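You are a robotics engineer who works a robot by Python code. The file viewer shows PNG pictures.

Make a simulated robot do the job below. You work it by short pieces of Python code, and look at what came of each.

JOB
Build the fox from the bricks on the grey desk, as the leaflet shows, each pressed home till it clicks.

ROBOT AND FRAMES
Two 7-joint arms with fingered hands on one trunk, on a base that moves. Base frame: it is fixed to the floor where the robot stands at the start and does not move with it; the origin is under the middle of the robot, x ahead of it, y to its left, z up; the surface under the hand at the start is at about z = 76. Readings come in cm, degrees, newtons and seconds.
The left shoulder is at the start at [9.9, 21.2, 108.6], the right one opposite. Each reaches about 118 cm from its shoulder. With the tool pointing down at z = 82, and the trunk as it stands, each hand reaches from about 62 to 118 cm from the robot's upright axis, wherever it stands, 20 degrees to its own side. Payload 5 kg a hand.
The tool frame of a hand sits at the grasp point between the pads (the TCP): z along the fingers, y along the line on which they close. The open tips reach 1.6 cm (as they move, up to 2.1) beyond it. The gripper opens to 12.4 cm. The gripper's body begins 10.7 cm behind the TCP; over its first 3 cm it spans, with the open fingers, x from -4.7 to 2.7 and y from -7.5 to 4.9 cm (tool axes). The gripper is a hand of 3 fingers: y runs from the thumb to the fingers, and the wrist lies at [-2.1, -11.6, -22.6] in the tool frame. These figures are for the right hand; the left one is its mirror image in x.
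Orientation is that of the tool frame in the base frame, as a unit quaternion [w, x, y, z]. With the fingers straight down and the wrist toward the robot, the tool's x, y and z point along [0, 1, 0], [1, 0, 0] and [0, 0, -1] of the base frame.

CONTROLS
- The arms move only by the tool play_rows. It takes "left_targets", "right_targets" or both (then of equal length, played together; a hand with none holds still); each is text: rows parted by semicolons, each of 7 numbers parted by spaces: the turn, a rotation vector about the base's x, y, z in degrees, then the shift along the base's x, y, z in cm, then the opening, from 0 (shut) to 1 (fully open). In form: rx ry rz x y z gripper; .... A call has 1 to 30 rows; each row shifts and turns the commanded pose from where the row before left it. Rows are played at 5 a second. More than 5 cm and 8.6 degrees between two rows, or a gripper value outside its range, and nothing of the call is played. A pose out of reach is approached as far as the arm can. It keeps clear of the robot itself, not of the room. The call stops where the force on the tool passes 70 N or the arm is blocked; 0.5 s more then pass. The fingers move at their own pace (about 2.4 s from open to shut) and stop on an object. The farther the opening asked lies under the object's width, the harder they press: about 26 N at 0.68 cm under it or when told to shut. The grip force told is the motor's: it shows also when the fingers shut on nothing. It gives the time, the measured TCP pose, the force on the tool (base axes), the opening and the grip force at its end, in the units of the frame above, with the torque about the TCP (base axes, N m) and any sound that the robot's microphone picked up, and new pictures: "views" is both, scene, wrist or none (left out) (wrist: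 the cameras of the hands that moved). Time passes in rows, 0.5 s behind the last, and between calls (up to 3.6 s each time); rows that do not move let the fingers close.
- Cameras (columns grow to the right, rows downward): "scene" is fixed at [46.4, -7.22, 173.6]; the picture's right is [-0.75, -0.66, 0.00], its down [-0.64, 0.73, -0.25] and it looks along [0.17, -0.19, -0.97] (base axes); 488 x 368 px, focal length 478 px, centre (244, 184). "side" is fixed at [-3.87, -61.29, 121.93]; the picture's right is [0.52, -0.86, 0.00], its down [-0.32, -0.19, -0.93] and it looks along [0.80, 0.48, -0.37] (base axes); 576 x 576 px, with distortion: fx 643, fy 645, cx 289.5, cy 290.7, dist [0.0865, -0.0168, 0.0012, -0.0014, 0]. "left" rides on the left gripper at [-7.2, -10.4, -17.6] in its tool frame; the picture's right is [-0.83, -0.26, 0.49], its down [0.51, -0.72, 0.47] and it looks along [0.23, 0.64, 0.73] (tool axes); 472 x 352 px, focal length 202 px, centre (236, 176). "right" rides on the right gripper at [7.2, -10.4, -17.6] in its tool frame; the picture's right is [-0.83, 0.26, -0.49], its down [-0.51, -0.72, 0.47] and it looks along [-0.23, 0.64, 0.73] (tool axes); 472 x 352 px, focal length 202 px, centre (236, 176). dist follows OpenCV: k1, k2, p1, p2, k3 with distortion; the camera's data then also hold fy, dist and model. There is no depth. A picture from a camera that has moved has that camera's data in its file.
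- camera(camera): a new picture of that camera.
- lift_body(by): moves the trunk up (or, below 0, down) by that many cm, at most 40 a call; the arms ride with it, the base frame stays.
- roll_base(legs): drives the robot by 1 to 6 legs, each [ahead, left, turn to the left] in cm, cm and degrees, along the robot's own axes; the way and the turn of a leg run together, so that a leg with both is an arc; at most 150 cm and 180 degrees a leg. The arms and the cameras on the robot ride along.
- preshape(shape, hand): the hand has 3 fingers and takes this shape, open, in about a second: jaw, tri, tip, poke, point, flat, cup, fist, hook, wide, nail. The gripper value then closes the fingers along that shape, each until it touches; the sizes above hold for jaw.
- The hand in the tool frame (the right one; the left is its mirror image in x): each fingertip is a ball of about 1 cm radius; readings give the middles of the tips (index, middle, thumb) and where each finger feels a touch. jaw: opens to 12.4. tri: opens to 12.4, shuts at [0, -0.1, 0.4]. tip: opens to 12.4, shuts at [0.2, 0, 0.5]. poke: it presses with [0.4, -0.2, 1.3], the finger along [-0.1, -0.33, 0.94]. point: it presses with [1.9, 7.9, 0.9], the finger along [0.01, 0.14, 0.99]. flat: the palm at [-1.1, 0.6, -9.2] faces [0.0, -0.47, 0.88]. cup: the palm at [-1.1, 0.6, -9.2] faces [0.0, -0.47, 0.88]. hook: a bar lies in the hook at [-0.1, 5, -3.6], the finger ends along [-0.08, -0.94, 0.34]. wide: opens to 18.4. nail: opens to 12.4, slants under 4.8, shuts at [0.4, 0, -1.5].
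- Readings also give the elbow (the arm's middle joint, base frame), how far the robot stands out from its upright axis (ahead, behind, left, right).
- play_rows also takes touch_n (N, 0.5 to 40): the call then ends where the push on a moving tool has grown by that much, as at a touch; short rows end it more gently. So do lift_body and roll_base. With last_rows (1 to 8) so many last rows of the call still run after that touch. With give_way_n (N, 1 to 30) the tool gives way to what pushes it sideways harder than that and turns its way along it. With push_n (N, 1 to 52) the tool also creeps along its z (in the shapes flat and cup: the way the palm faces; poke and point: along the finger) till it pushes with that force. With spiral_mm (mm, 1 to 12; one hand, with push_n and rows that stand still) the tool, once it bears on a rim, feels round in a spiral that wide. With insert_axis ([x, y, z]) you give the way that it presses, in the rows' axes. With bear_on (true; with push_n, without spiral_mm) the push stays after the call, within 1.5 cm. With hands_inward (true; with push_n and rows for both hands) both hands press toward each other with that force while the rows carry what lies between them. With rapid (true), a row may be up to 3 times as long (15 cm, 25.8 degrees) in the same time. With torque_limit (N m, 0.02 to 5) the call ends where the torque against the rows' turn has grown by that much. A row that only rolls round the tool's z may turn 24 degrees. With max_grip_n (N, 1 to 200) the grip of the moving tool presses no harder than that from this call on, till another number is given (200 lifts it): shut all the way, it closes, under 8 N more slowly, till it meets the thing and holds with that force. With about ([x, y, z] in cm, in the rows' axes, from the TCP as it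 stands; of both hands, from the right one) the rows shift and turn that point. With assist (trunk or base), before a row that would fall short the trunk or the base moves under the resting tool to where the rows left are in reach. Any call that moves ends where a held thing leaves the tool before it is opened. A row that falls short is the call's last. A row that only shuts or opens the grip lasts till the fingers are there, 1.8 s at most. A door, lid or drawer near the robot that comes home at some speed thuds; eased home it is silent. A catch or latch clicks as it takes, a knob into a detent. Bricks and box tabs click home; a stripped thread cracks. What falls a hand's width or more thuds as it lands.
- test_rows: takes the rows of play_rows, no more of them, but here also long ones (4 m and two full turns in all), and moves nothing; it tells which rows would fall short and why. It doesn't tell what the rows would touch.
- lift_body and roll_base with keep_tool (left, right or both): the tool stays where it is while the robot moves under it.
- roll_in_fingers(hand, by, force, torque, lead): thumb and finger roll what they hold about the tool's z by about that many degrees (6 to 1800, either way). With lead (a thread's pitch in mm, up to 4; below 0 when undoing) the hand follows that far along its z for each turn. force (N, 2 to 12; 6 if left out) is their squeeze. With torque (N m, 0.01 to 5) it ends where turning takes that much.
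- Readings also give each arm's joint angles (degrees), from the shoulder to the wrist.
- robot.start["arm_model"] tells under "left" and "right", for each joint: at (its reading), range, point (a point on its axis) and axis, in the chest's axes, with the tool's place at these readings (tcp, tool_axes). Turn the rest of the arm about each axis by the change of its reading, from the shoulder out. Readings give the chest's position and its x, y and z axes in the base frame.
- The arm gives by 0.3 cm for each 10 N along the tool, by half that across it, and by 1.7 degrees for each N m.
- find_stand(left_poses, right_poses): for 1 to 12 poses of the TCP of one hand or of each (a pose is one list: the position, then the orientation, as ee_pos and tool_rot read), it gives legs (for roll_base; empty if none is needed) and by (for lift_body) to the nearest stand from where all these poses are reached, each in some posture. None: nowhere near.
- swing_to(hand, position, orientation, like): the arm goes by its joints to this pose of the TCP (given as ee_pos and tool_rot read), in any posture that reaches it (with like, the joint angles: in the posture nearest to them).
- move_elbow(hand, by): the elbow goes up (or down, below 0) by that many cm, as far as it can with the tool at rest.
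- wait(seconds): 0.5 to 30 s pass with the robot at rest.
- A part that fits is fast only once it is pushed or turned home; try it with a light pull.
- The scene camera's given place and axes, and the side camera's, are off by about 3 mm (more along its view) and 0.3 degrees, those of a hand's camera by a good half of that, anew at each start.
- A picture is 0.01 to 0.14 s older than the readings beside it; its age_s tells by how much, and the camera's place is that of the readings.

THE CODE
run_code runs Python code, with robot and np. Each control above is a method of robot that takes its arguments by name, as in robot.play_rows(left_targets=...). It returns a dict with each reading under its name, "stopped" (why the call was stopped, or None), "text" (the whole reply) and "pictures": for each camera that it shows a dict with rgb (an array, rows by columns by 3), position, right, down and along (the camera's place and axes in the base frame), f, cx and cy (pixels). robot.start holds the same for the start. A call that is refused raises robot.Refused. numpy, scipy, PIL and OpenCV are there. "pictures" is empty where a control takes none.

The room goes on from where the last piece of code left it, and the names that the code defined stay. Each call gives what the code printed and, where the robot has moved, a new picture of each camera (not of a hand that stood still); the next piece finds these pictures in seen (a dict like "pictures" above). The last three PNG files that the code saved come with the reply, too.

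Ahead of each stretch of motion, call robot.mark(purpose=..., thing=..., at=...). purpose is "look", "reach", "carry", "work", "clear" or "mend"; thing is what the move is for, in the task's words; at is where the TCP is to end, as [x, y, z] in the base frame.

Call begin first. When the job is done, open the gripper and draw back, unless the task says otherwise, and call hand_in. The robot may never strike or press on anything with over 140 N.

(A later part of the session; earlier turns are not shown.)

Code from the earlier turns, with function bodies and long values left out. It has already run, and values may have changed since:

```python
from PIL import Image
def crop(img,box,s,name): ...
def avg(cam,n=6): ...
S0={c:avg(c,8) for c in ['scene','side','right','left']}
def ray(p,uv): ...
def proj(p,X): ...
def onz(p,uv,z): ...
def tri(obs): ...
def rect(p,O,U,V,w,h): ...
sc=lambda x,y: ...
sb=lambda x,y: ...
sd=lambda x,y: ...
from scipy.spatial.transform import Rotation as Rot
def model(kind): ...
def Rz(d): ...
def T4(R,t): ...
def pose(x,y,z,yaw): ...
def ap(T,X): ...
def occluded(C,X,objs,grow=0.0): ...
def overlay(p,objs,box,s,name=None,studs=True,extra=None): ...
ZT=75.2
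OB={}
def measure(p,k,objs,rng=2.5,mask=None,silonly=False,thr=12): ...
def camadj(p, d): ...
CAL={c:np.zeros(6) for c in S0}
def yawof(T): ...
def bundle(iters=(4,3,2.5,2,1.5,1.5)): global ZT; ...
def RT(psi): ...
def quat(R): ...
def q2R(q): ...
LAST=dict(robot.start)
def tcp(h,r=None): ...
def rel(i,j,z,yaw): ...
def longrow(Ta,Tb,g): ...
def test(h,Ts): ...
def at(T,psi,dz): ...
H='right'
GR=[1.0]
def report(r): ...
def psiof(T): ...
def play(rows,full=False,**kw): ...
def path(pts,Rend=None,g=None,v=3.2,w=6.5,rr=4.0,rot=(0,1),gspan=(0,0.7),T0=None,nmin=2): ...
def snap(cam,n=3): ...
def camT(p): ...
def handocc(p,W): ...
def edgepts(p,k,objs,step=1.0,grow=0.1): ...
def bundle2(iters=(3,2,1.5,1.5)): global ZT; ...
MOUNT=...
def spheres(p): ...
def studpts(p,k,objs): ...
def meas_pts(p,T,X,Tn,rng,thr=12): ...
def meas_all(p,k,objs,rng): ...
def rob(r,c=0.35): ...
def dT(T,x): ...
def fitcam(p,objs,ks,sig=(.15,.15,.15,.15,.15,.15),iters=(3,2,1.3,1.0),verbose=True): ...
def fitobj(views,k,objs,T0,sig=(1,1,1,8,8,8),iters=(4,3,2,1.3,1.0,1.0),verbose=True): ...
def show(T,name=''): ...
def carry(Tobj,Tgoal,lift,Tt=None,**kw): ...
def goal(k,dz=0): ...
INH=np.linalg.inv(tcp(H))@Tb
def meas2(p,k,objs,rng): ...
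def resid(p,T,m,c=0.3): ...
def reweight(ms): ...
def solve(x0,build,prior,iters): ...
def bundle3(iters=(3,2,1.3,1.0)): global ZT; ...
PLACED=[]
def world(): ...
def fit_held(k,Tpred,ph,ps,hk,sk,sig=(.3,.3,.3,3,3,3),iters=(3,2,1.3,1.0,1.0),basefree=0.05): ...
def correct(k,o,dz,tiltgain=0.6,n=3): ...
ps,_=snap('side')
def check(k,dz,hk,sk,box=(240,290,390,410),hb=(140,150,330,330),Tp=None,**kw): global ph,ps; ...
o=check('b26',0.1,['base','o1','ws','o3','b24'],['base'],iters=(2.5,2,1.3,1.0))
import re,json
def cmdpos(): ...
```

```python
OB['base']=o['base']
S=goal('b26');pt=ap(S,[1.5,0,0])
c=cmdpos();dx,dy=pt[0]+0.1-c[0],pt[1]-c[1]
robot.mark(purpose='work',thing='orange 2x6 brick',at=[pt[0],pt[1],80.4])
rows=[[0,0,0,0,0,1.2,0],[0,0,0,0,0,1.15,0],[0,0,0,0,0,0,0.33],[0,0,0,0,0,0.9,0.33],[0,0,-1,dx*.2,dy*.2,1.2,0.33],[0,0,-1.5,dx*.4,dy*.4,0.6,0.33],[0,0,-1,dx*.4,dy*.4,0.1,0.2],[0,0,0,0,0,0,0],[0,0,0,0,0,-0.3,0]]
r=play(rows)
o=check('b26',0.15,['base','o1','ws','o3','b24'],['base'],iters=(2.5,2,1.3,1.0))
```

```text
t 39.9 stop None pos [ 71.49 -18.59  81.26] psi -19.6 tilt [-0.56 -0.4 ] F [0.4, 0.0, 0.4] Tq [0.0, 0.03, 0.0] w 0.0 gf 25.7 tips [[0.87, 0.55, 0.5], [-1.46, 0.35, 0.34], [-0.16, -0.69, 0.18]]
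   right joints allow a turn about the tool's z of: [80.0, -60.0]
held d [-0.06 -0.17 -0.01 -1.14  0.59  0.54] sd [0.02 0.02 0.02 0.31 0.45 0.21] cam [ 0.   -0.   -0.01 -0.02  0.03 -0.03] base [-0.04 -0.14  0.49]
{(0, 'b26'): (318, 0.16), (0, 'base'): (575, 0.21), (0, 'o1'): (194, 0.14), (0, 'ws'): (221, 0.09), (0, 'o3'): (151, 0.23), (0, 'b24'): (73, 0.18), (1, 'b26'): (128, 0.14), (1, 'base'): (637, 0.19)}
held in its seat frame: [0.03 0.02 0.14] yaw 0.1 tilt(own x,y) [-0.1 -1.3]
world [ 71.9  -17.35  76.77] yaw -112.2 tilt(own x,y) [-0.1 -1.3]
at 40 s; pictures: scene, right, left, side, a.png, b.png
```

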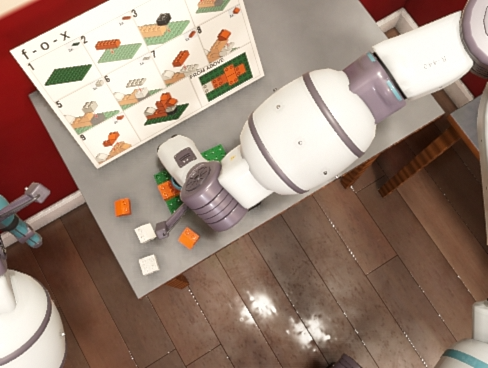

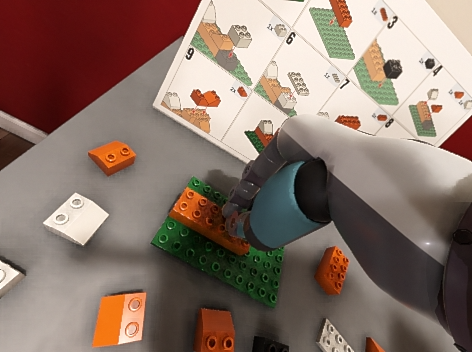

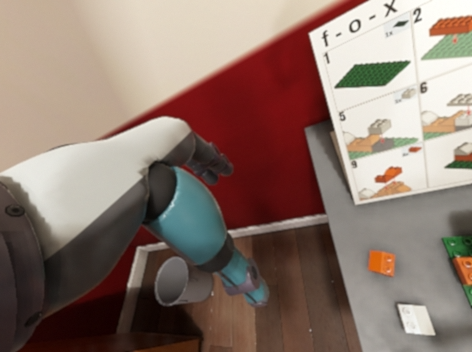

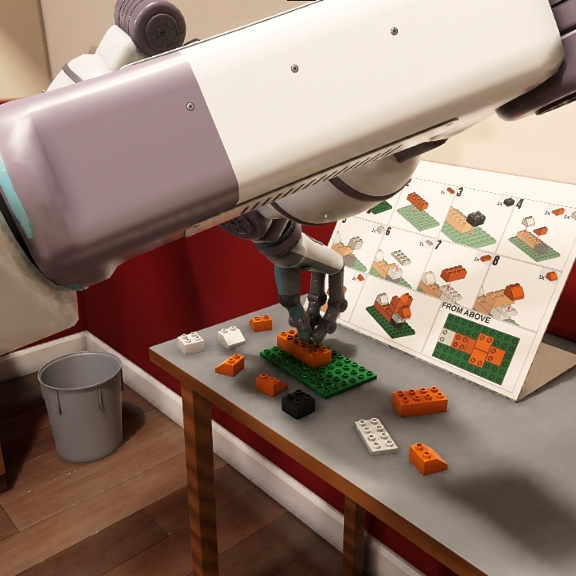

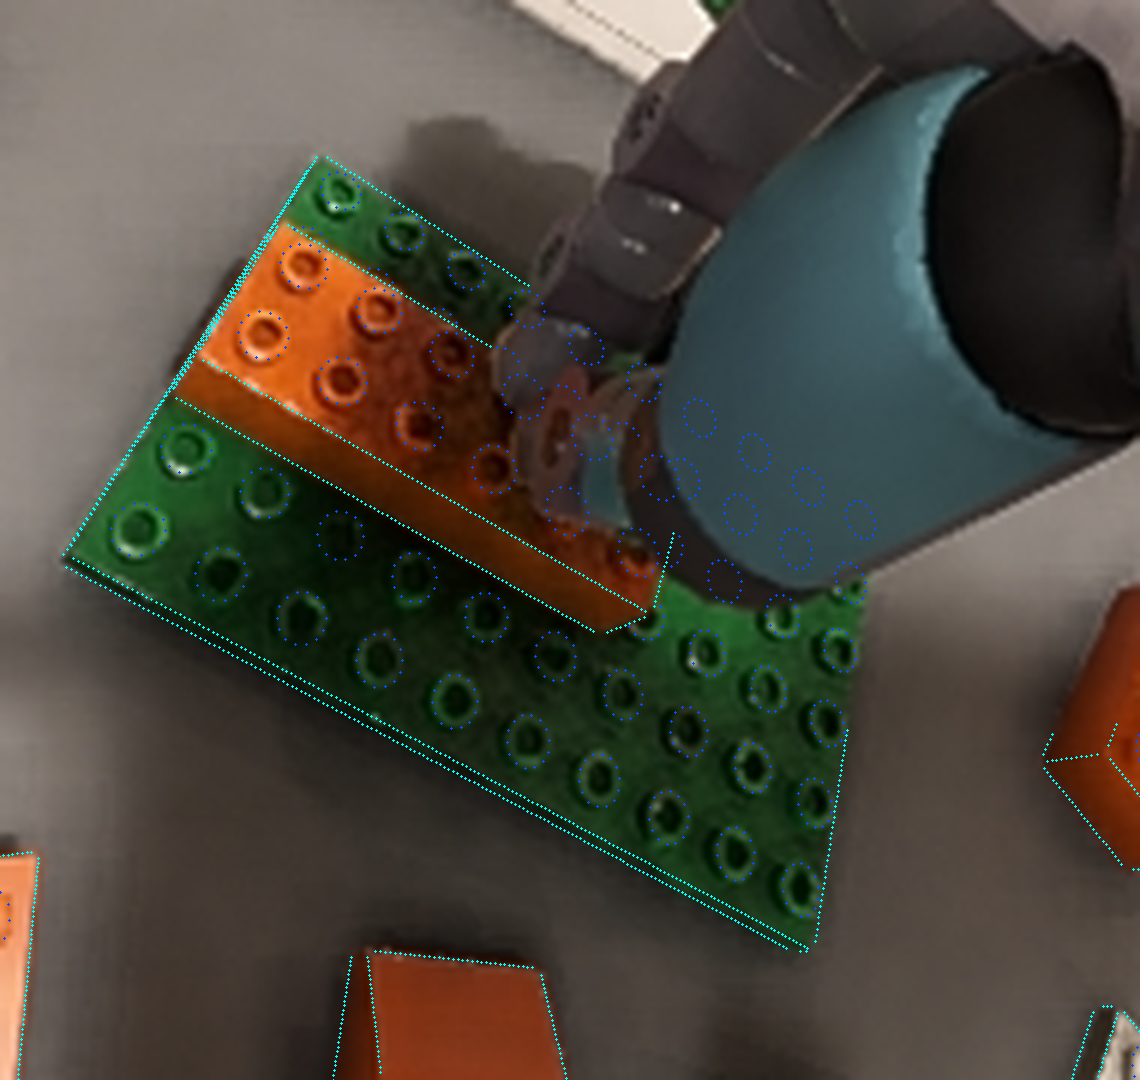

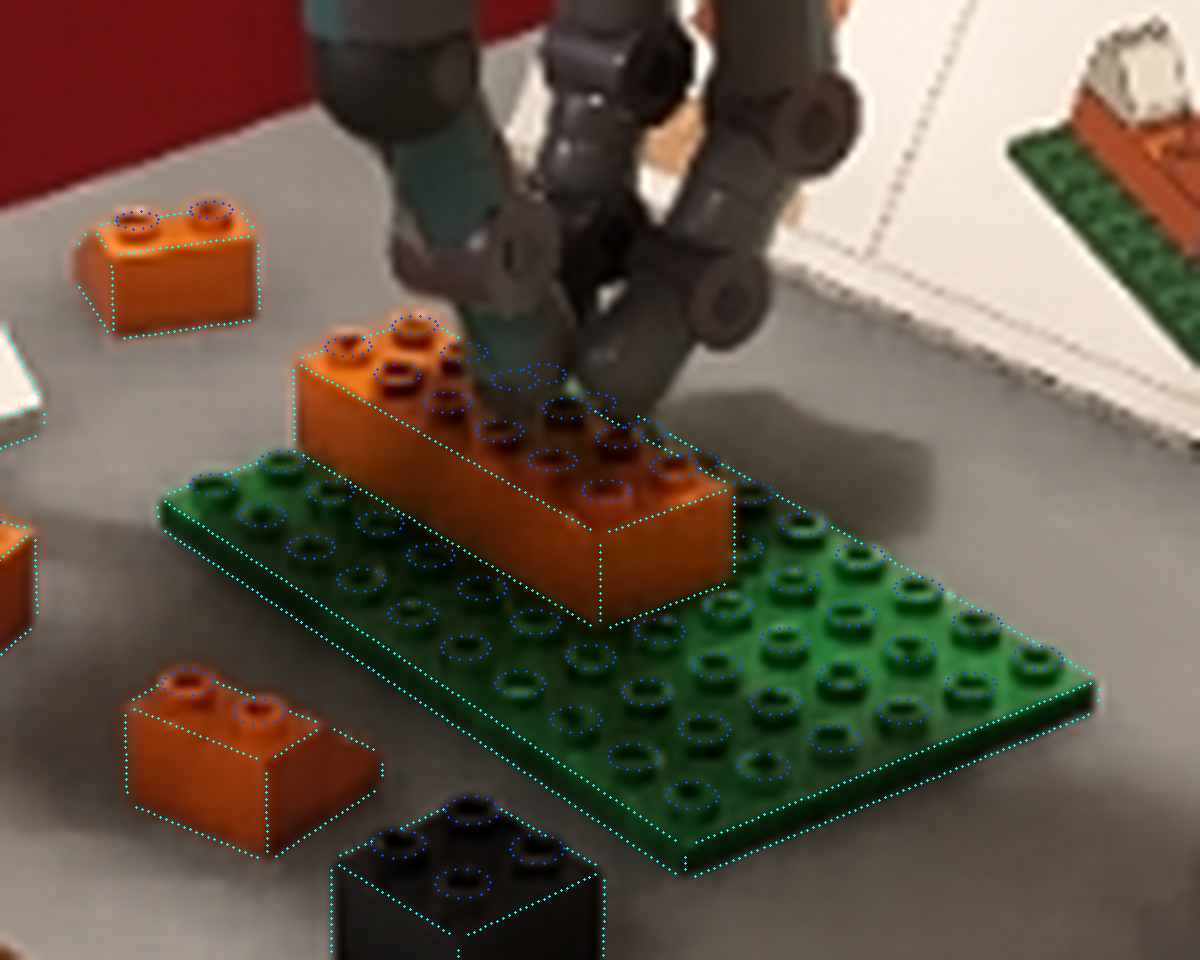

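```python
OB['base']=o['base']
r=play([[0,0,0,0,0,-0.4,0],[0,0,0,0,0,-0.3,0]])
r=play([[0,0,0,0,0,0,0]]*7,push_n=42,insert_axis=[0,0,-1],full=True)
o=check('b26',0.05,['base','o1','ws','o3','b24'],['base'],iters=(2.5,2,1.3,1.0))
```

```text
t 40.5 stop None pos [ 71.51 -18.57  80.69] psi -19.6 tilt [-0.5  -0.49] F [-0.1, -0.5, 3.4] Tq [0.04, -0.02, -0.04] w 0.0 gf 25.9 tips [[0.4, 0.49, 0.4], [-1.51, 0.27, 0.32], [-0.2, -0.78, 0.18]]
   right joints allow a turn about the tool's z of: [80.0, -60.0]
t 42.1 stop None pos [ 71.44 -18.46  80.5 ] psi -19.6 tilt [-0.31 -1.34] F [-2.7, -5.3, 41.9] Tq [0.09, -0.02, 0.0] w 0.0 gf 26.0 tips [[0.4, 0.49, 0.4], [-1.51, 0.27, 0.32], [-0.24, -0.67, 0.13]]
t: 42.1
left_ee_pos: [83.86, 6.77, 100.81]
left_tool_rot: [0.001, 0.707, 0.707, 0.002]
left_contact_force: [0.2, 0.1, 0.2]
left_mean force: [-0.03, -0.03, -0.16]
left_ft_torque: [-0.01, 0.04, -0.01]
left_width: 12.4
left_grasp_force: 0.1
left_shape: jaw
left_fingertips: [[-0.84, 7.1, 0.41], [1.68, 7.1, 0.53], [0.03, -7.21, 0.19]]
left_joint angles: [97.2, 10.6, -25.8, 98.5, 21.3, -115.1, 29.9]
left_elbow: [53.01, 28.4, 88.54]
right_ee_pos: [71.44, -18.46, 80.5]
right_tool_rot: [0.009, 0.817, 0.576, 0.008]
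right_contact_force: [-2.7, -5.3, 41.9]
right_mean force: [-2.23, -4.69, 29.82]
right_ft_torque: [0.09, -0.02, 0.0]
right_width: 0.0
right_grasp_force: 26.0
right_shape: jaw
right_fingertips: [[0.4, 0.49, 0.4], [-1.51, 0.27, 0.32], [-0.24, -0.67, 0.13]]
right_touch: [[0.4, 0.43, 0.99], -, -]
right_joint angles: [-27.1, 136.1, 49.2, 122.9, 53.8, -68.5, 108.5]
right_elbow: [43.36, -52.46, 123.0]
right joints allow a turn about the tool's z of: [80.0, -60.0]
trunk travel left (down, up): [-27.5, 28.9]
robot x, y, heading: [-0.24, -0.22, -0.1]
stands out: [93.4, 30.0, 36.5, 61.6]
chest position: [7.94, 0.05, 109.84]
chest axes: [[0.8095, -0.0002, -0.5872], [0.0, 1.0, -0.0004], [0.5872, 0.0003, 0.8095]]
heard: click
held d [ 0.03 -0.02 -0.12 -0.14 -0.05  0.02] sd [0.02 0.02 0.03 0.33 0.6  0.3 ] cam [ 0.02  0.18 -0.01 -0.12  0.05 -0.09] base [-0.   -0.   -0.03]
{(0, 'b26'): (215, 0.2), (0, 'base'): (587, 0.19), (0, 'o1'): (202, 0.12), (0, 'ws'): (240, 0.12), (0, 'o3'): (139, 0.18), (0, 'b24'): (74, 0.25), (1, 'b26'): (78, 0.13), (1, 'base'): (643, 0.21)}
held in its seat frame: [ 0.01  0.03 -0.07] yaw 0.1 tilt(own x,y) [ 0.1 -0.1]
world [ 71.92 -17.33  76.57] yaw -112.3 tilt(own x,y) [ 0.1 -0.1]
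at 42 s; pictures: scene, right, left, side, a.png, b.png
```

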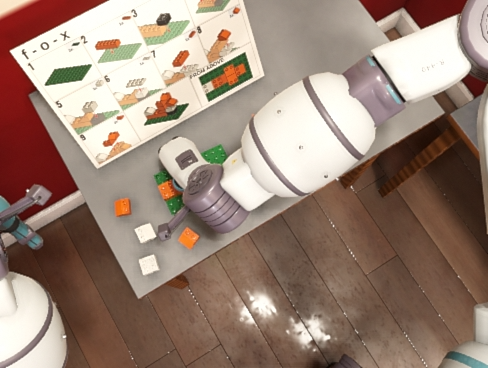

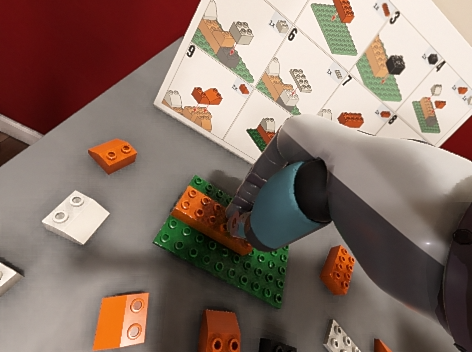

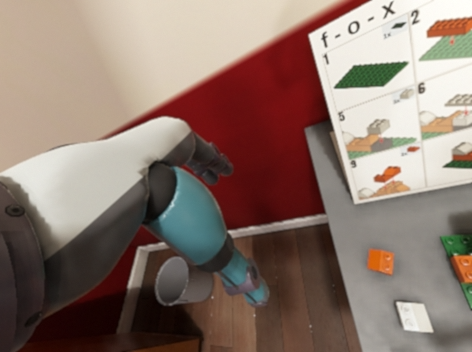

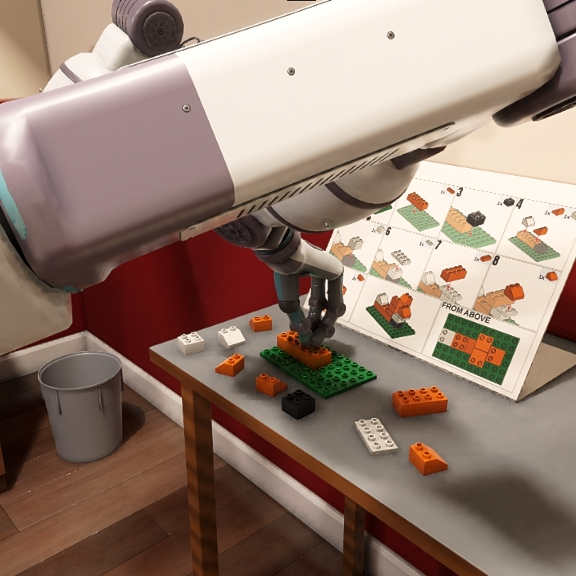

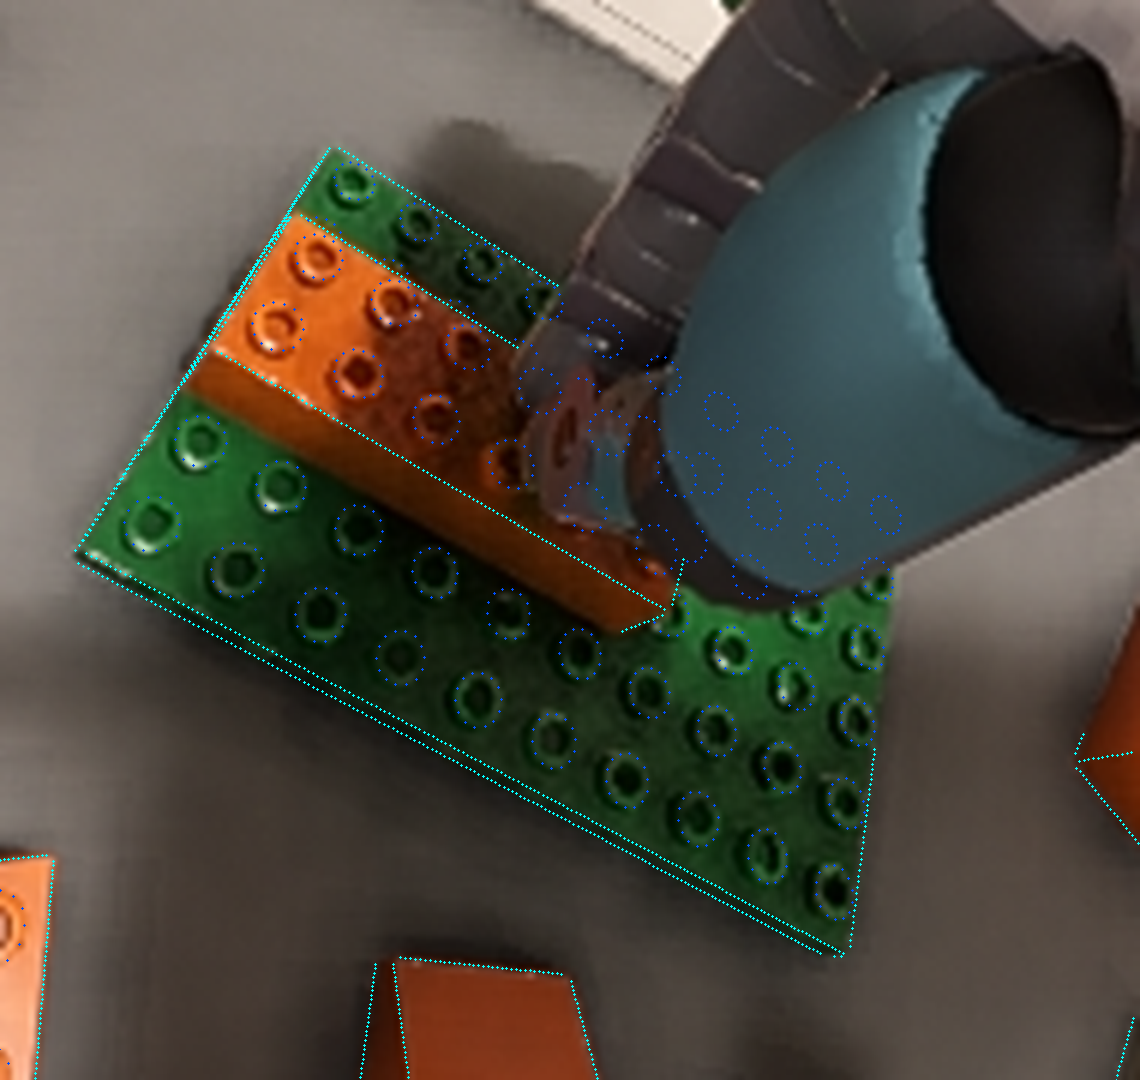

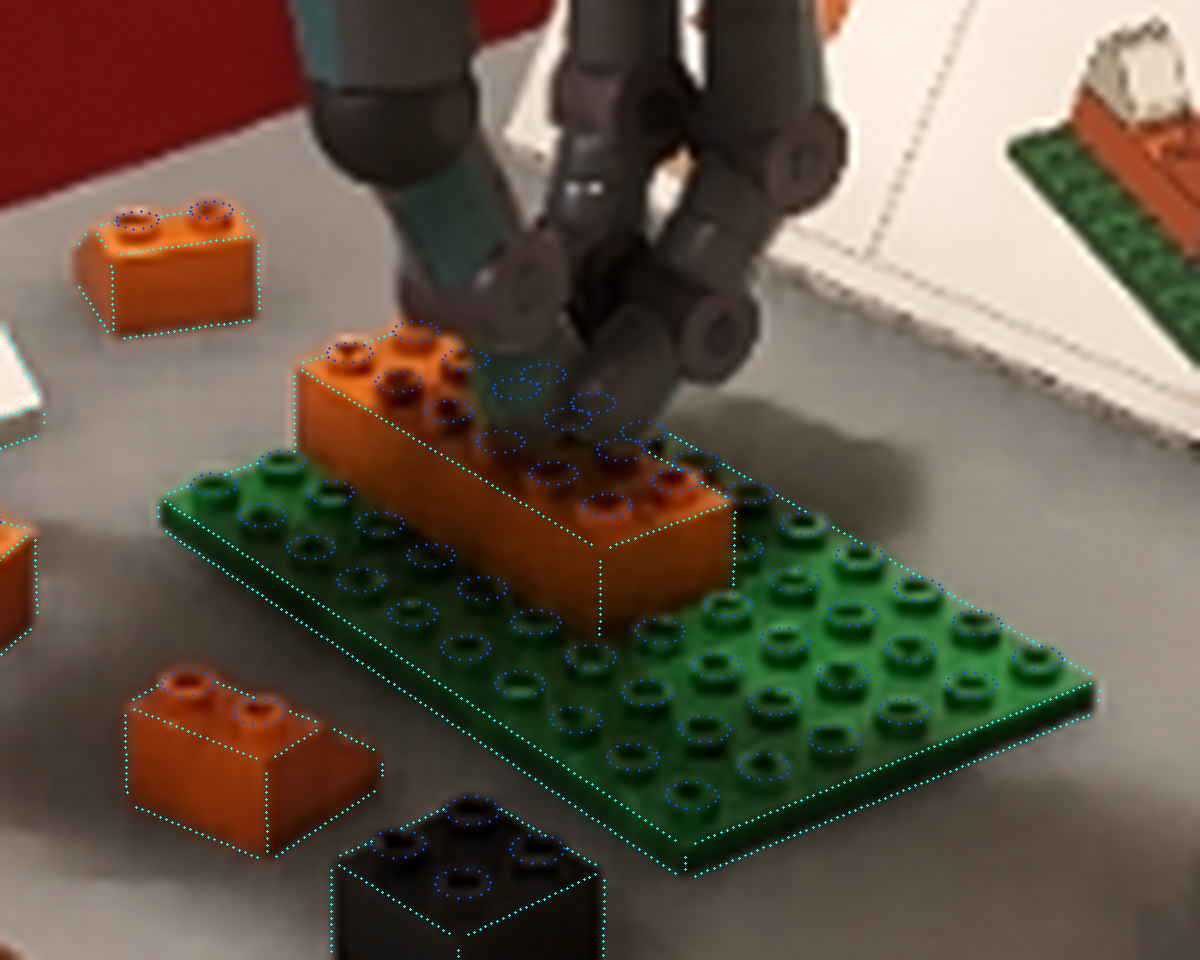

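```python
OB['base']=o['base'];PLACED.append('b26');OB['b26']=goal('b26')
RC=[Rot.from_rotvec([-0.53,-0.44,0],degrees=True).as_matrix()@RT(-19.6)]
_play=play
def play(rows,**kw):
    r=_play(rows,**kw)
    for q in rows:RC[0]=Rot.from_rotvec(q[:3],degrees=True).as_matrix()@RC[0]
    return r
def cmdT():return T4(RC[0],cmdpos())
def shape(s):
    r=robot.preshape(shape=s,hand=H);LAST.update({k:v for k,v in r.items() if k!='pictures'});GR[0]=1.0;report(r);return r
c=OB['blk'][:3,3]
robot.mark(purpose='clear',thing='orange 2x6 brick',at=[71.4,-18.6,84])
T0=cmdT();print(T0[:3,3])
r=play(path([[T0[0,3],T0[1,3],84]],RT(-19),g=0.25,gspan=(0.5,1),T0=T0,v=2))
robot.mark(purpose='reach',thing='black 2x2 brick',at=[c[0],c[1],ZT+1.9])
shape('tip')
T0=cmdT();print(T0[:3,3])
r=play(path([[c[0],c[1],84.5],[c[0],c[1],81]],RT(yawof(OB['blk'])+90),g=0.38,gspan=(0,0.7),T0=T0,v=2.2)+[[0,0,0,0,0,0,0.38]])
print(cmdpos())
ph,_=snap('right');print((camT(ph)@np.linalg.inv(MOUNT))[:3,3].round(2))
overlay(camadj(ph,CAL['right']),world(),(100,110,330,330),5,'a.png',extra=ap(ph['tcp'],ph['tips']));
```

```text
[ 71.41627457 -18.53118575  78.38375055]
t 43.4 stop None pos [ 71.52 -18.57  84.14] psi -19.3 tilt [0.03 0.16] F [0.0, 0.1, -0.4] Tq [0.0, 0.02, 0.02] w 2.22 gf 0.1 tips [[0.94, 2.27, 0.48], [-1.62, 2.3, 0.5], [0.06, -2.24, 0.4]]
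   right joints allow a turn about the tool's z of: [90.0, -220.0]
t 44.4 stop None pos [ 71.49 -18.57  84.13] psi -19.3 tilt [-0.04  0.25] F [-0.8, -0.2, -0.5] Tq [-0.03, -0.03, 0.0] w 11.64 gf 0.1 tips [[-0.02, 6.93, 0.38], [-1.33, -0.44, -5.2], [0.01, -7.1, 0.23]]
[ 71.43267564 -18.51325868  84.06827376]
t 47.1 stop None pos [ 58.94 -24.17  80.98] psi -18.1 tilt [-0.2   0.28] F [0.0, 0.0, 0.0] Tq [0.01, 0.0, 0.01] w 4.79 gf 0.0 tips [[0.05, 3.37, 0.5], [-1.23, -0.38, -5.58], [0.07, -3.42, 0.27]]
   right joints allow a turn about the tool's z of: [70.0, -260.0]
[ 58.97694051 -24.06532418  80.99439405]
[ 58.85 -24.14  80.97]
at 47 s; pictures: scene, right, left, side, a.png
```

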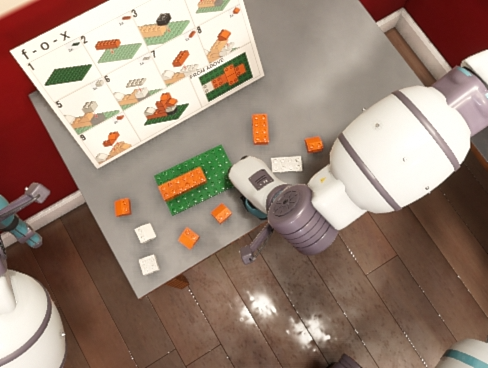

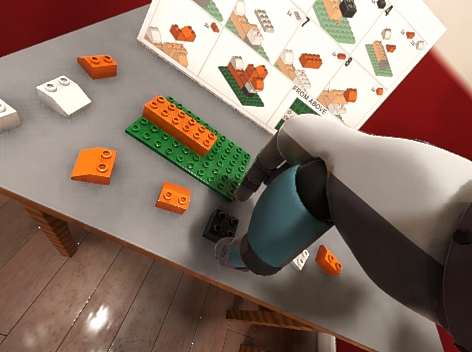

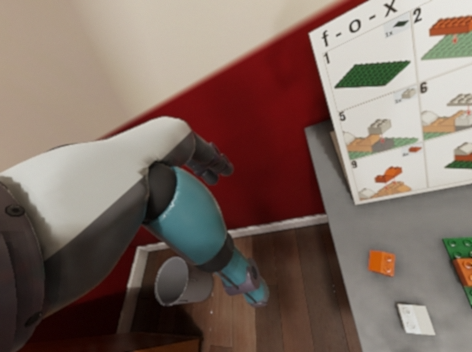

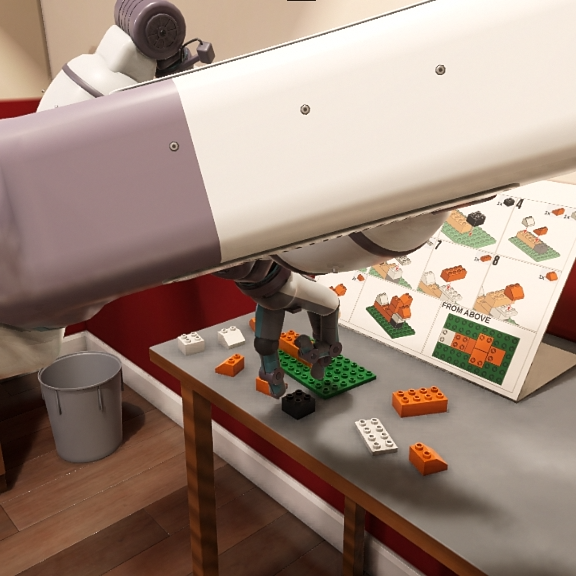

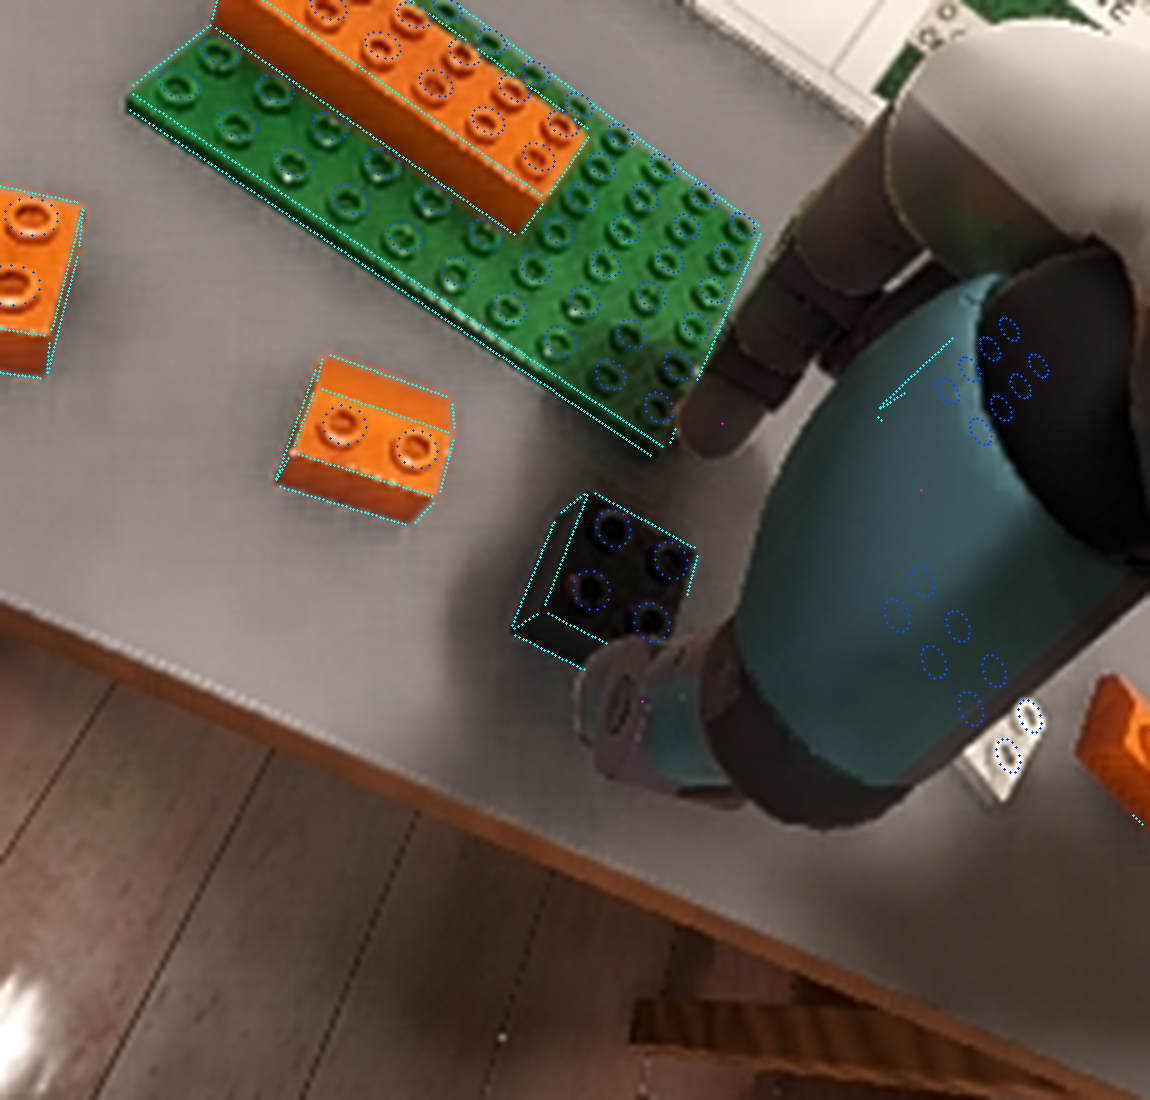

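```python
def grip_at(k,p,psi,h,off=(0,0,0),g=None,ncl=2):
    """from the hover: down to the grasp and shut; off = actual minus commanded"""
    T0=cmdT();tgt=np.array([p[0],p[1],ZT+h])-np.array(off)
    rows=path([tgt],RT(psi),g=g,T0=T0,v=1.3)
    return play(rows+[[0,0,0,0,0,0,0]]*ncl)
r=grip_at('blk',OB['blk'][:3,3],yawof(OB['blk'])+90,2.0,off=(-0.07,-0.03,-0.02),g=0.35)
print(r.get('right_touch'))
def check_pick(k,hk,sk=[],use_side=True,**kw):
    uv=proj(camadj(S0['side'],CAL['side']),OB[k][:3,3])[0].astype(int)
    global ph,ps
    ph,_=snap('right');ps,_=snap('side');ps['tcp']=ph['tcp']
    o,B=fit_held(k,OB[k],ph,ps if use_side else None,hk,sk,**kw)
    show(np.linalg.inv(OB[k])@o[k],'moved by');
    a=overlay(B[0][0],o,(170,160,290,280),6);b=overlay(camadj(ps,CAL['side']),o,(uv[0]-45,uv[1]-60,uv[0]+45,uv[1]+30),8)
    Image.fromarray(np.hstack([a,b])).save('a.png')
    return o
o=check_pick('blk',['base','b26','o3'],['base'])
```

```text
t 49.8 stop None pos [ 59.05 -24.02  77.96] psi -18.1 tilt [-0.2   0.28] F [-0.3, 0.4, 0.4] Tq [-0.01, -0.02, -0.03] w 2.91 gf 25.5 tips [[0.25, 2.16, 0.42], [-1.28, -0.51, -6.26], [0.11, -2.4, 0.31]]
   right joints allow a turn about the tool's z of: [70.0, -60.0]
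[[0.22, 1.49, 0.36], None, [-0.02, -1.59, 0.35]]
held d [-0.01  0.05  0.1   1.19  0.23  1.63] sd [0.04 0.03 0.03 0.88 1.17 0.72] cam [ 0.14 -0.03 -0.07 -0.08 -0.15 -0.05] base [-0.13  0.05  0.18]
{(0, 'blk'): (86, 0.13), (0, 'base'): (694, 0.13), (0, 'b26'): (332, 0.25), (0, 'o3'): (202, 0.13), (1, 'blk'): (79, 0.13), (1, 'base'): (329, 0.26)}
held in its seat frame: [ 4.64 -9.26 -0.54] yaw 5.7 tilt(own x,y) [-0.6  1.1]
world [ 59.02 -24.    76.09] yaw -106.4 tilt(own x,y) [-0.6  1.1]
moved by [-0.05 -0.02  0.1 ] yaw 1.6 tilt(own x,y) [-0.6  1.1]
at 50 s; pictures: scene, right, side, a.png
```

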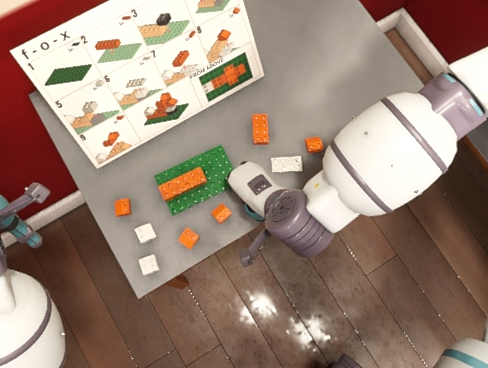

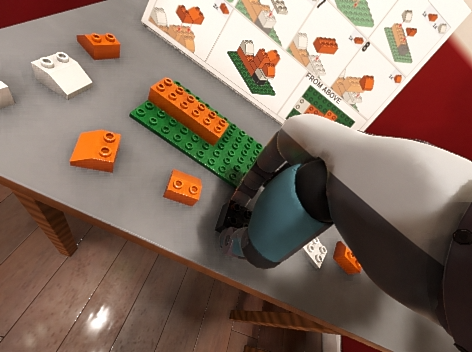

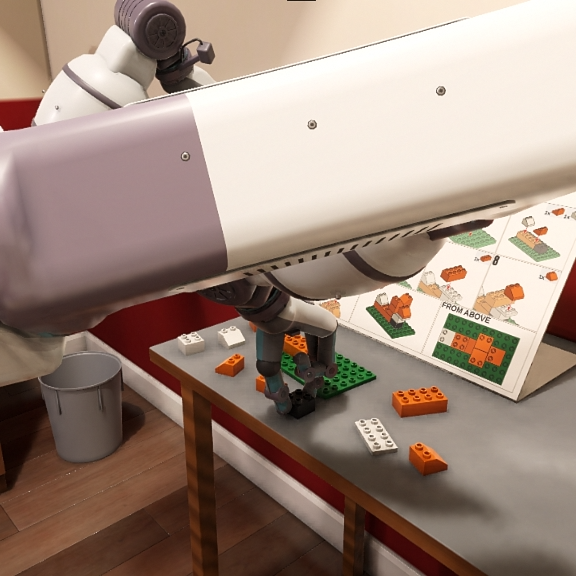

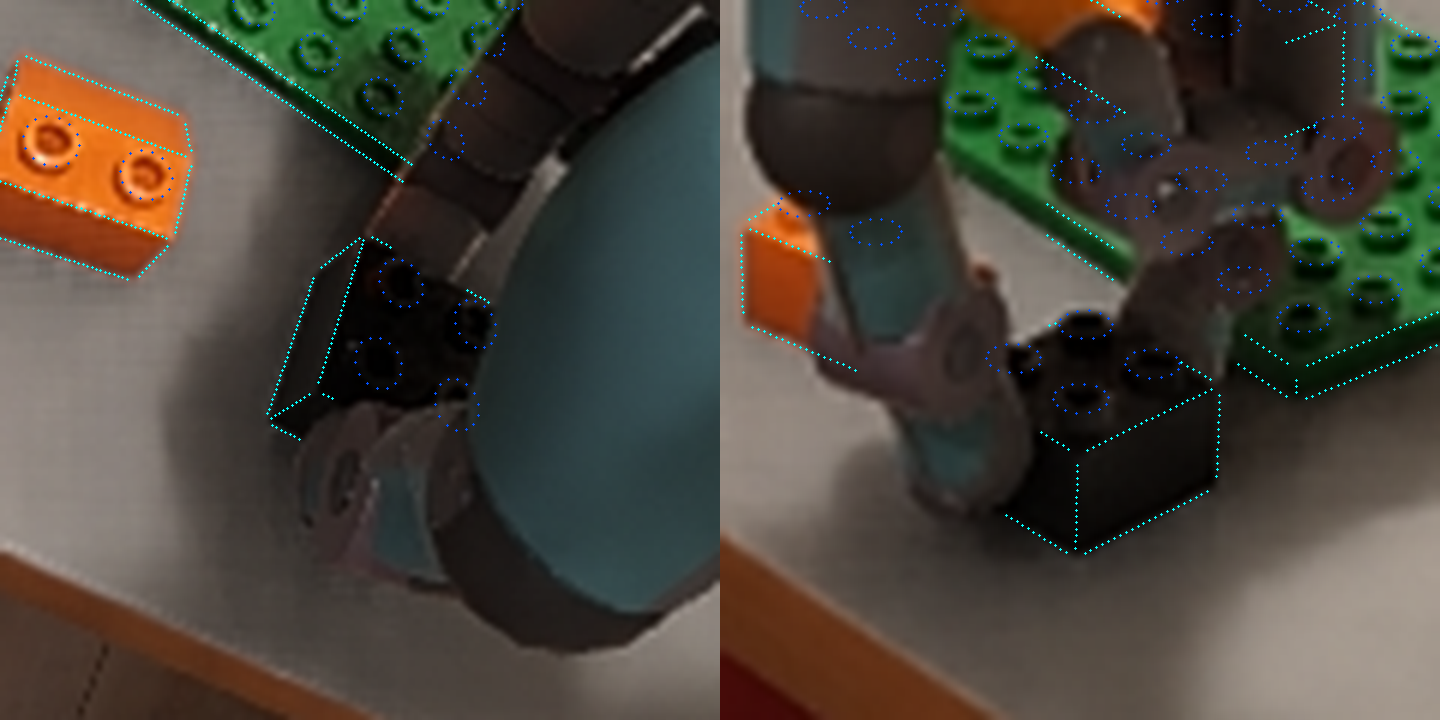

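```python
def goal2(k,dx=0,dy=0,dz=0):return goal(k)@pose(dx,dy,dz,0)
def carry_to(k,Tobj,Tgoal,lift,**kw):
    global INH
    Tt=tcp(H);INH=np.linalg.inv(Tt)@Tobj
    rows,G=carry(Tobj,Tgoal,lift,**kw)
    robot.mark(purpose='carry',thing=NAME[k],at=[float(v) for v in G[:3,3]])
    return play(rows+[[0,0,0,0,0,0,GR[0]]])
NAME=dict(b26='orange 2x6 brick',blk='black 2x2 brick',o1='orange slope brick (back)',ws='white slope brick (tail)',wb='white 2x2 brick',wp='white 2x4 plate',b24='orange 2x4 brick',o4='orange slope brick (snout)',o3='orange slope brick (near ear)',o2='orange slope brick (far ear)')
Tb=pose(59.02,-24.0,76.05,-106.8)
r=carry_to('blk',Tb,goal2('blk',0.4,0,0.9),3.0,v=2.2)
def gam(p,g):
    q=dict(p);q['rgb']=(255*(p['rgb']/255.)**g).astype(np.float32).round().astype(np.uint8);return q
def check(k,Tp,hk,sk,g=1.0,n=4,use_side=True,**kw):
    global ph,ps
    ph,_=snap('right',n);ps,_=snap('side',n);ps['tcp']=ph['tcp']
    if g!=1:ph,ps=gam(ph,g),gam(ps,g)
    o,B=fit_held(k,Tp,ph,ps if use_side else None,hk,sk,**kw)
    q=camadj(ps,CAL['side']);uv=proj(q,o[k][:3,3])[0].astype(int)
    a=overlay(B[0][0],o,(165,160,285,280),6);b=overlay(q,o,(uv[0]-45,uv[1]-50,uv[0]+45,uv[1]+40),8)
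    Image.fromarray(np.hstack([a,b])).save('a.png')
    return o
o=check('blk',tcp(H)@INH,['base','b26','o1','ws','o2'],['base','b26'],g=0.65,n=6,basefree=0.1)
```

```text
t 52.3 stop None pos [ 69.44 -23.65  79.5 ] psi -23.3 tilt [-0.28  0.22] F [-0.5, 0.0, 0.8] Tq [-0.02, 0.0, 0.03] w 2.89 gf 25.9 tips [[0.25, 2.16, 0.42], [-1.31, -0.36, -7.12], [0.11, -2.4, 0.31]]
   right joints allow a turn about the tool's z of: [80.0, -60.0]
held d [-0.09  0.11 -0.14  6.    0.03 -0.19] sd [0.05 0.04 0.03 1.03 1.33 0.81] cam [ 0.    0.05 -0.07 -0.1   0.08 -0.1 ] base [-0.12  0.03  0.13]
{(0, 'blk'): (79, 0.22), (0, 'base'): (652, 0.15), (0, 'b26'): (474, 0.21), (0, 'o1'): (264, 0.15), (0, 'ws'): (133, 0.12), (0, 'o2'): (342, 0.22), (1, 'blk'): (53, 0.51), (1, 'base'): (557, 0.23), (1, 'b26'): (79, 0.25)}
held in its seat frame: [0.31 0.1  0.81] yaw -0.0 tilt(own x,y) [-2.2  5.5]
world [ 69.33 -23.52  77.45] yaw -112.2 tilt(own x,y) [-2.2  5.5]
at 52 s; pictures: scene, right, side, a.png
```

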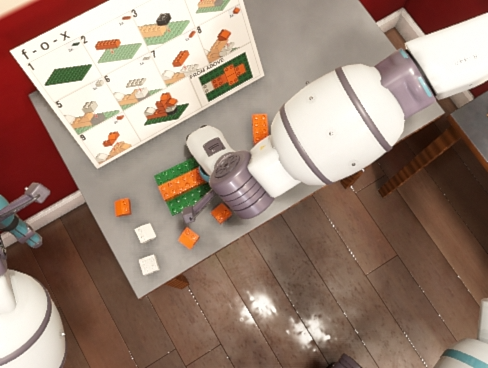

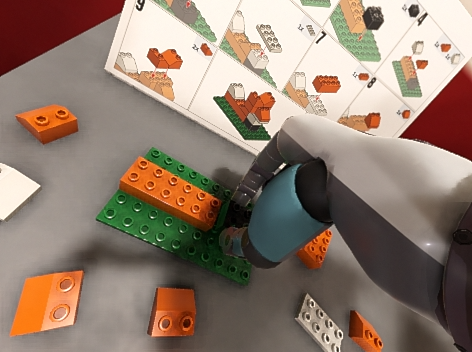

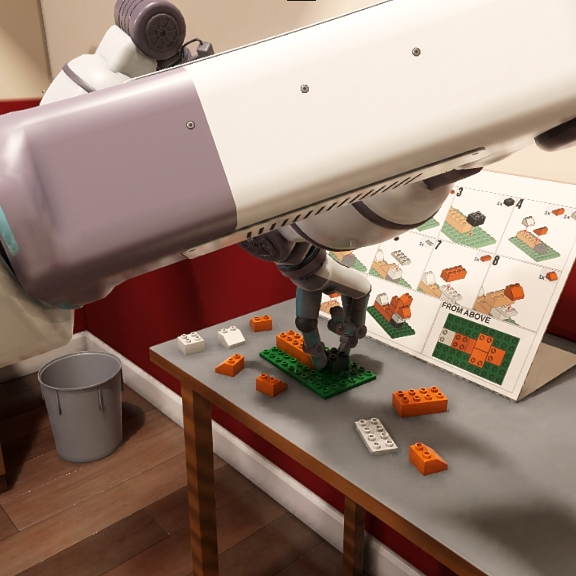

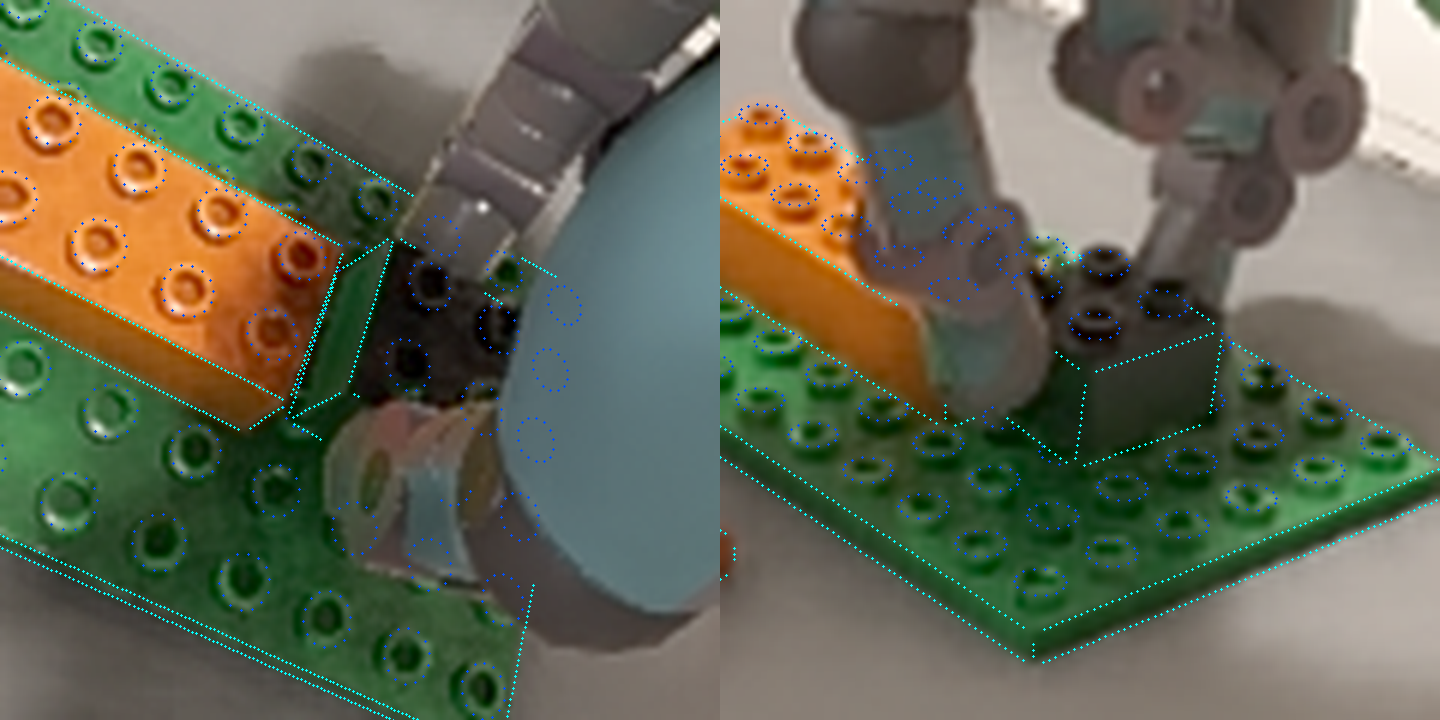

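```python
OB['base']=o['base']
ph,_=snap('right',12);ps,_=snap('side',12);ps['tcp']=ph['tcp']
def big(p,box,s,gain=2.2,g=0.7):
    im=np.clip(255*(gain*p['rgb']/255.)**g,0,255).astype(np.uint8);q=dict(p);q['rgb']=im;return q
o2_=world();o2_['blk']=tcp(H)@INH
qs=big(camadj(ps,CAL['side']),0,0);qh=big(camadj(ph,CAL['right']+[0,0.05,-0.07,-0.1,0.08,-0.1]),0,0)
bs=(315,340,360,385);bh=(205,190,260,245)
row1=np.hstack([overlay(qs,{},bs,14),overlay(qs,o2_,bs,14)])
row2=np.hstack([overlay(qh,{},bh,630/55),overlay(qh,o2_,bh,630/55)])
Image.fromarray(np.vstack([row1,row2[:,:row1.shape[1]]])).save('a.png')
show(np.linalg.inv(goal('blk'))@o2_['blk'])
```

```text
[0.37 0.22 0.96] yaw 0.3 tilt(own x,y) [ 0.1 -0.1]
at 52 s; pictures: a.png
```

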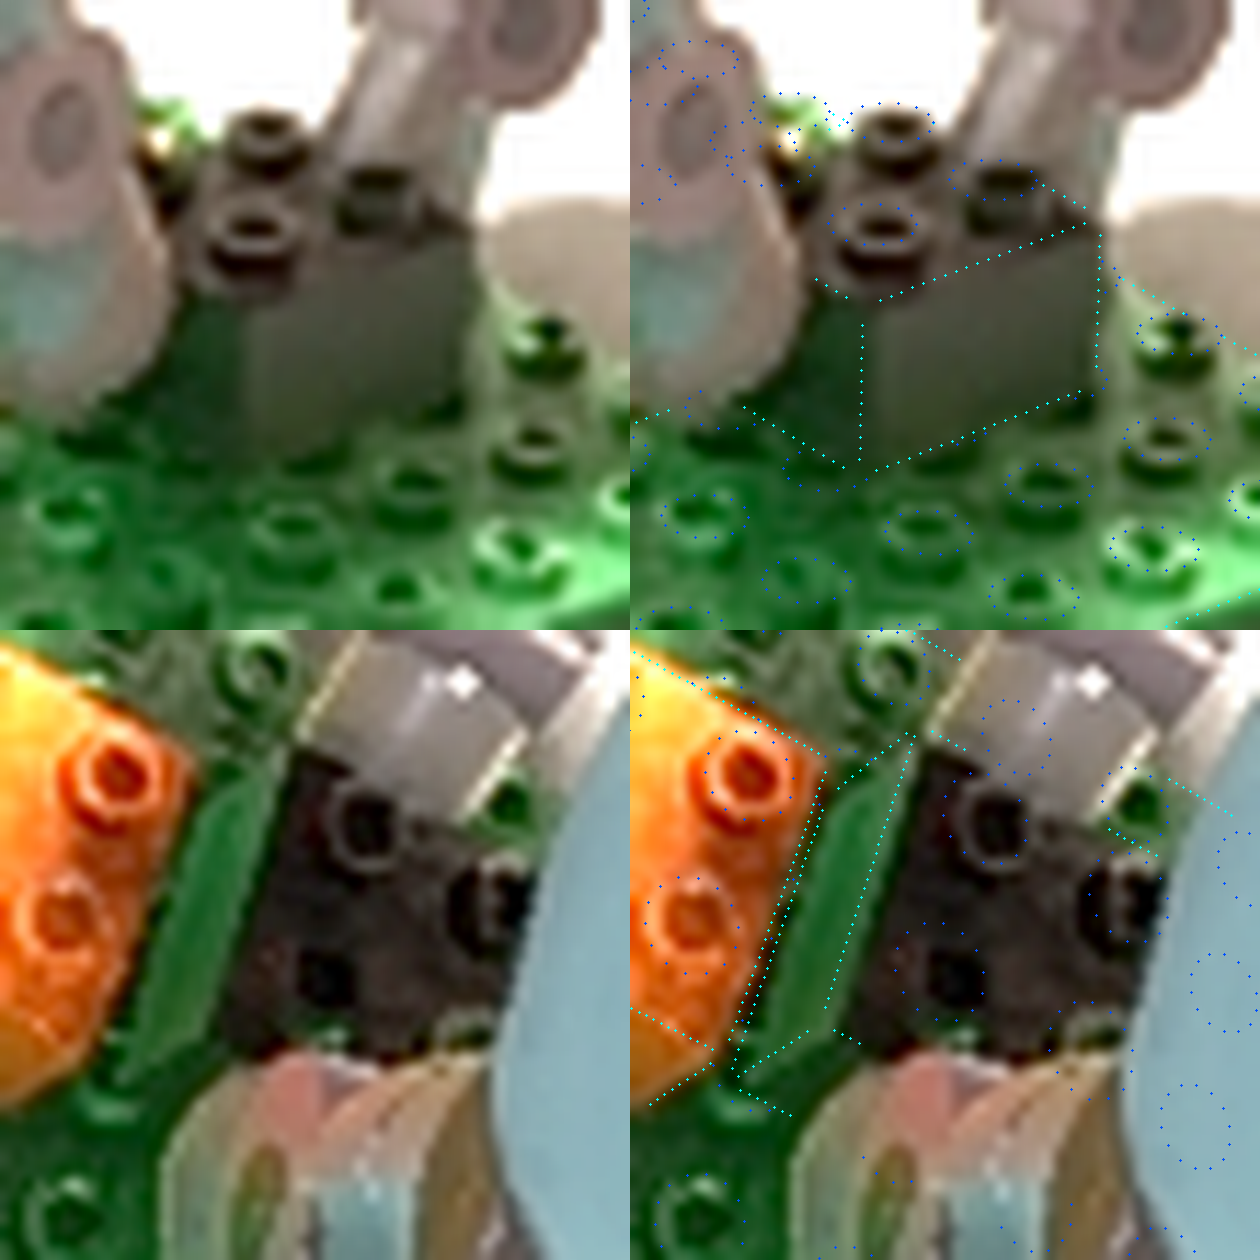

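```python
def big2(p):
    q=dict(p);q['rgb']=(255*np.log1p(p['rgb']/12.)/np.log1p(255/12.)).round().astype(np.uint8);return q
o,B=fit_held('blk',dT(tcp(H)@INH,np.array([0,-0.08,-0.03,0,0,0])),big2(ph),big2(ps),['base','b26','o1','o2'],['base','b26'],sig=(.2,.2,.1,.7,.7,2),iters=(1.3,1.3,1.0))
qs=big(B[1][0],0,0,1,1);qh=big(B[0][0],0,0,1,1)
row1=np.hstack([overlay(qs,o,bs,14),overlay(qh,o,bh,630/55)])
Image.fromarray(row1).save('a.png')
```

```text
held d [-0.06 -0.01  0.01  0.58  0.1   0.94] sd [0.03 0.02 0.02 0.5  0.54 0.46] cam [ 0.04  0.05 -0.05 -0.12 -0.04 -0.03] base [-0.    0.01 -0.09]
{(0, 'blk'): (86, 0.13), (0, 'base'): (687, 0.16), (0, 'b26'): (457, 0.22), (0, 'o1'): (257, 0.15), (0, 'o2'): (311, 0.28), (1, 'blk'): (86, 0.25), (1, 'base'): (560, 0.21), (1, 'b26'): (77, 0.26)}
held in its seat frame: [0.48 0.21 0.94] yaw 1.3 tilt(own x,y) [-0.2  0.4]
world [ 69.35 -23.72  77.57] yaw -111.0 tilt(own x,y) [-0.2  0.4]
at 52 s; pictures: a.png
```

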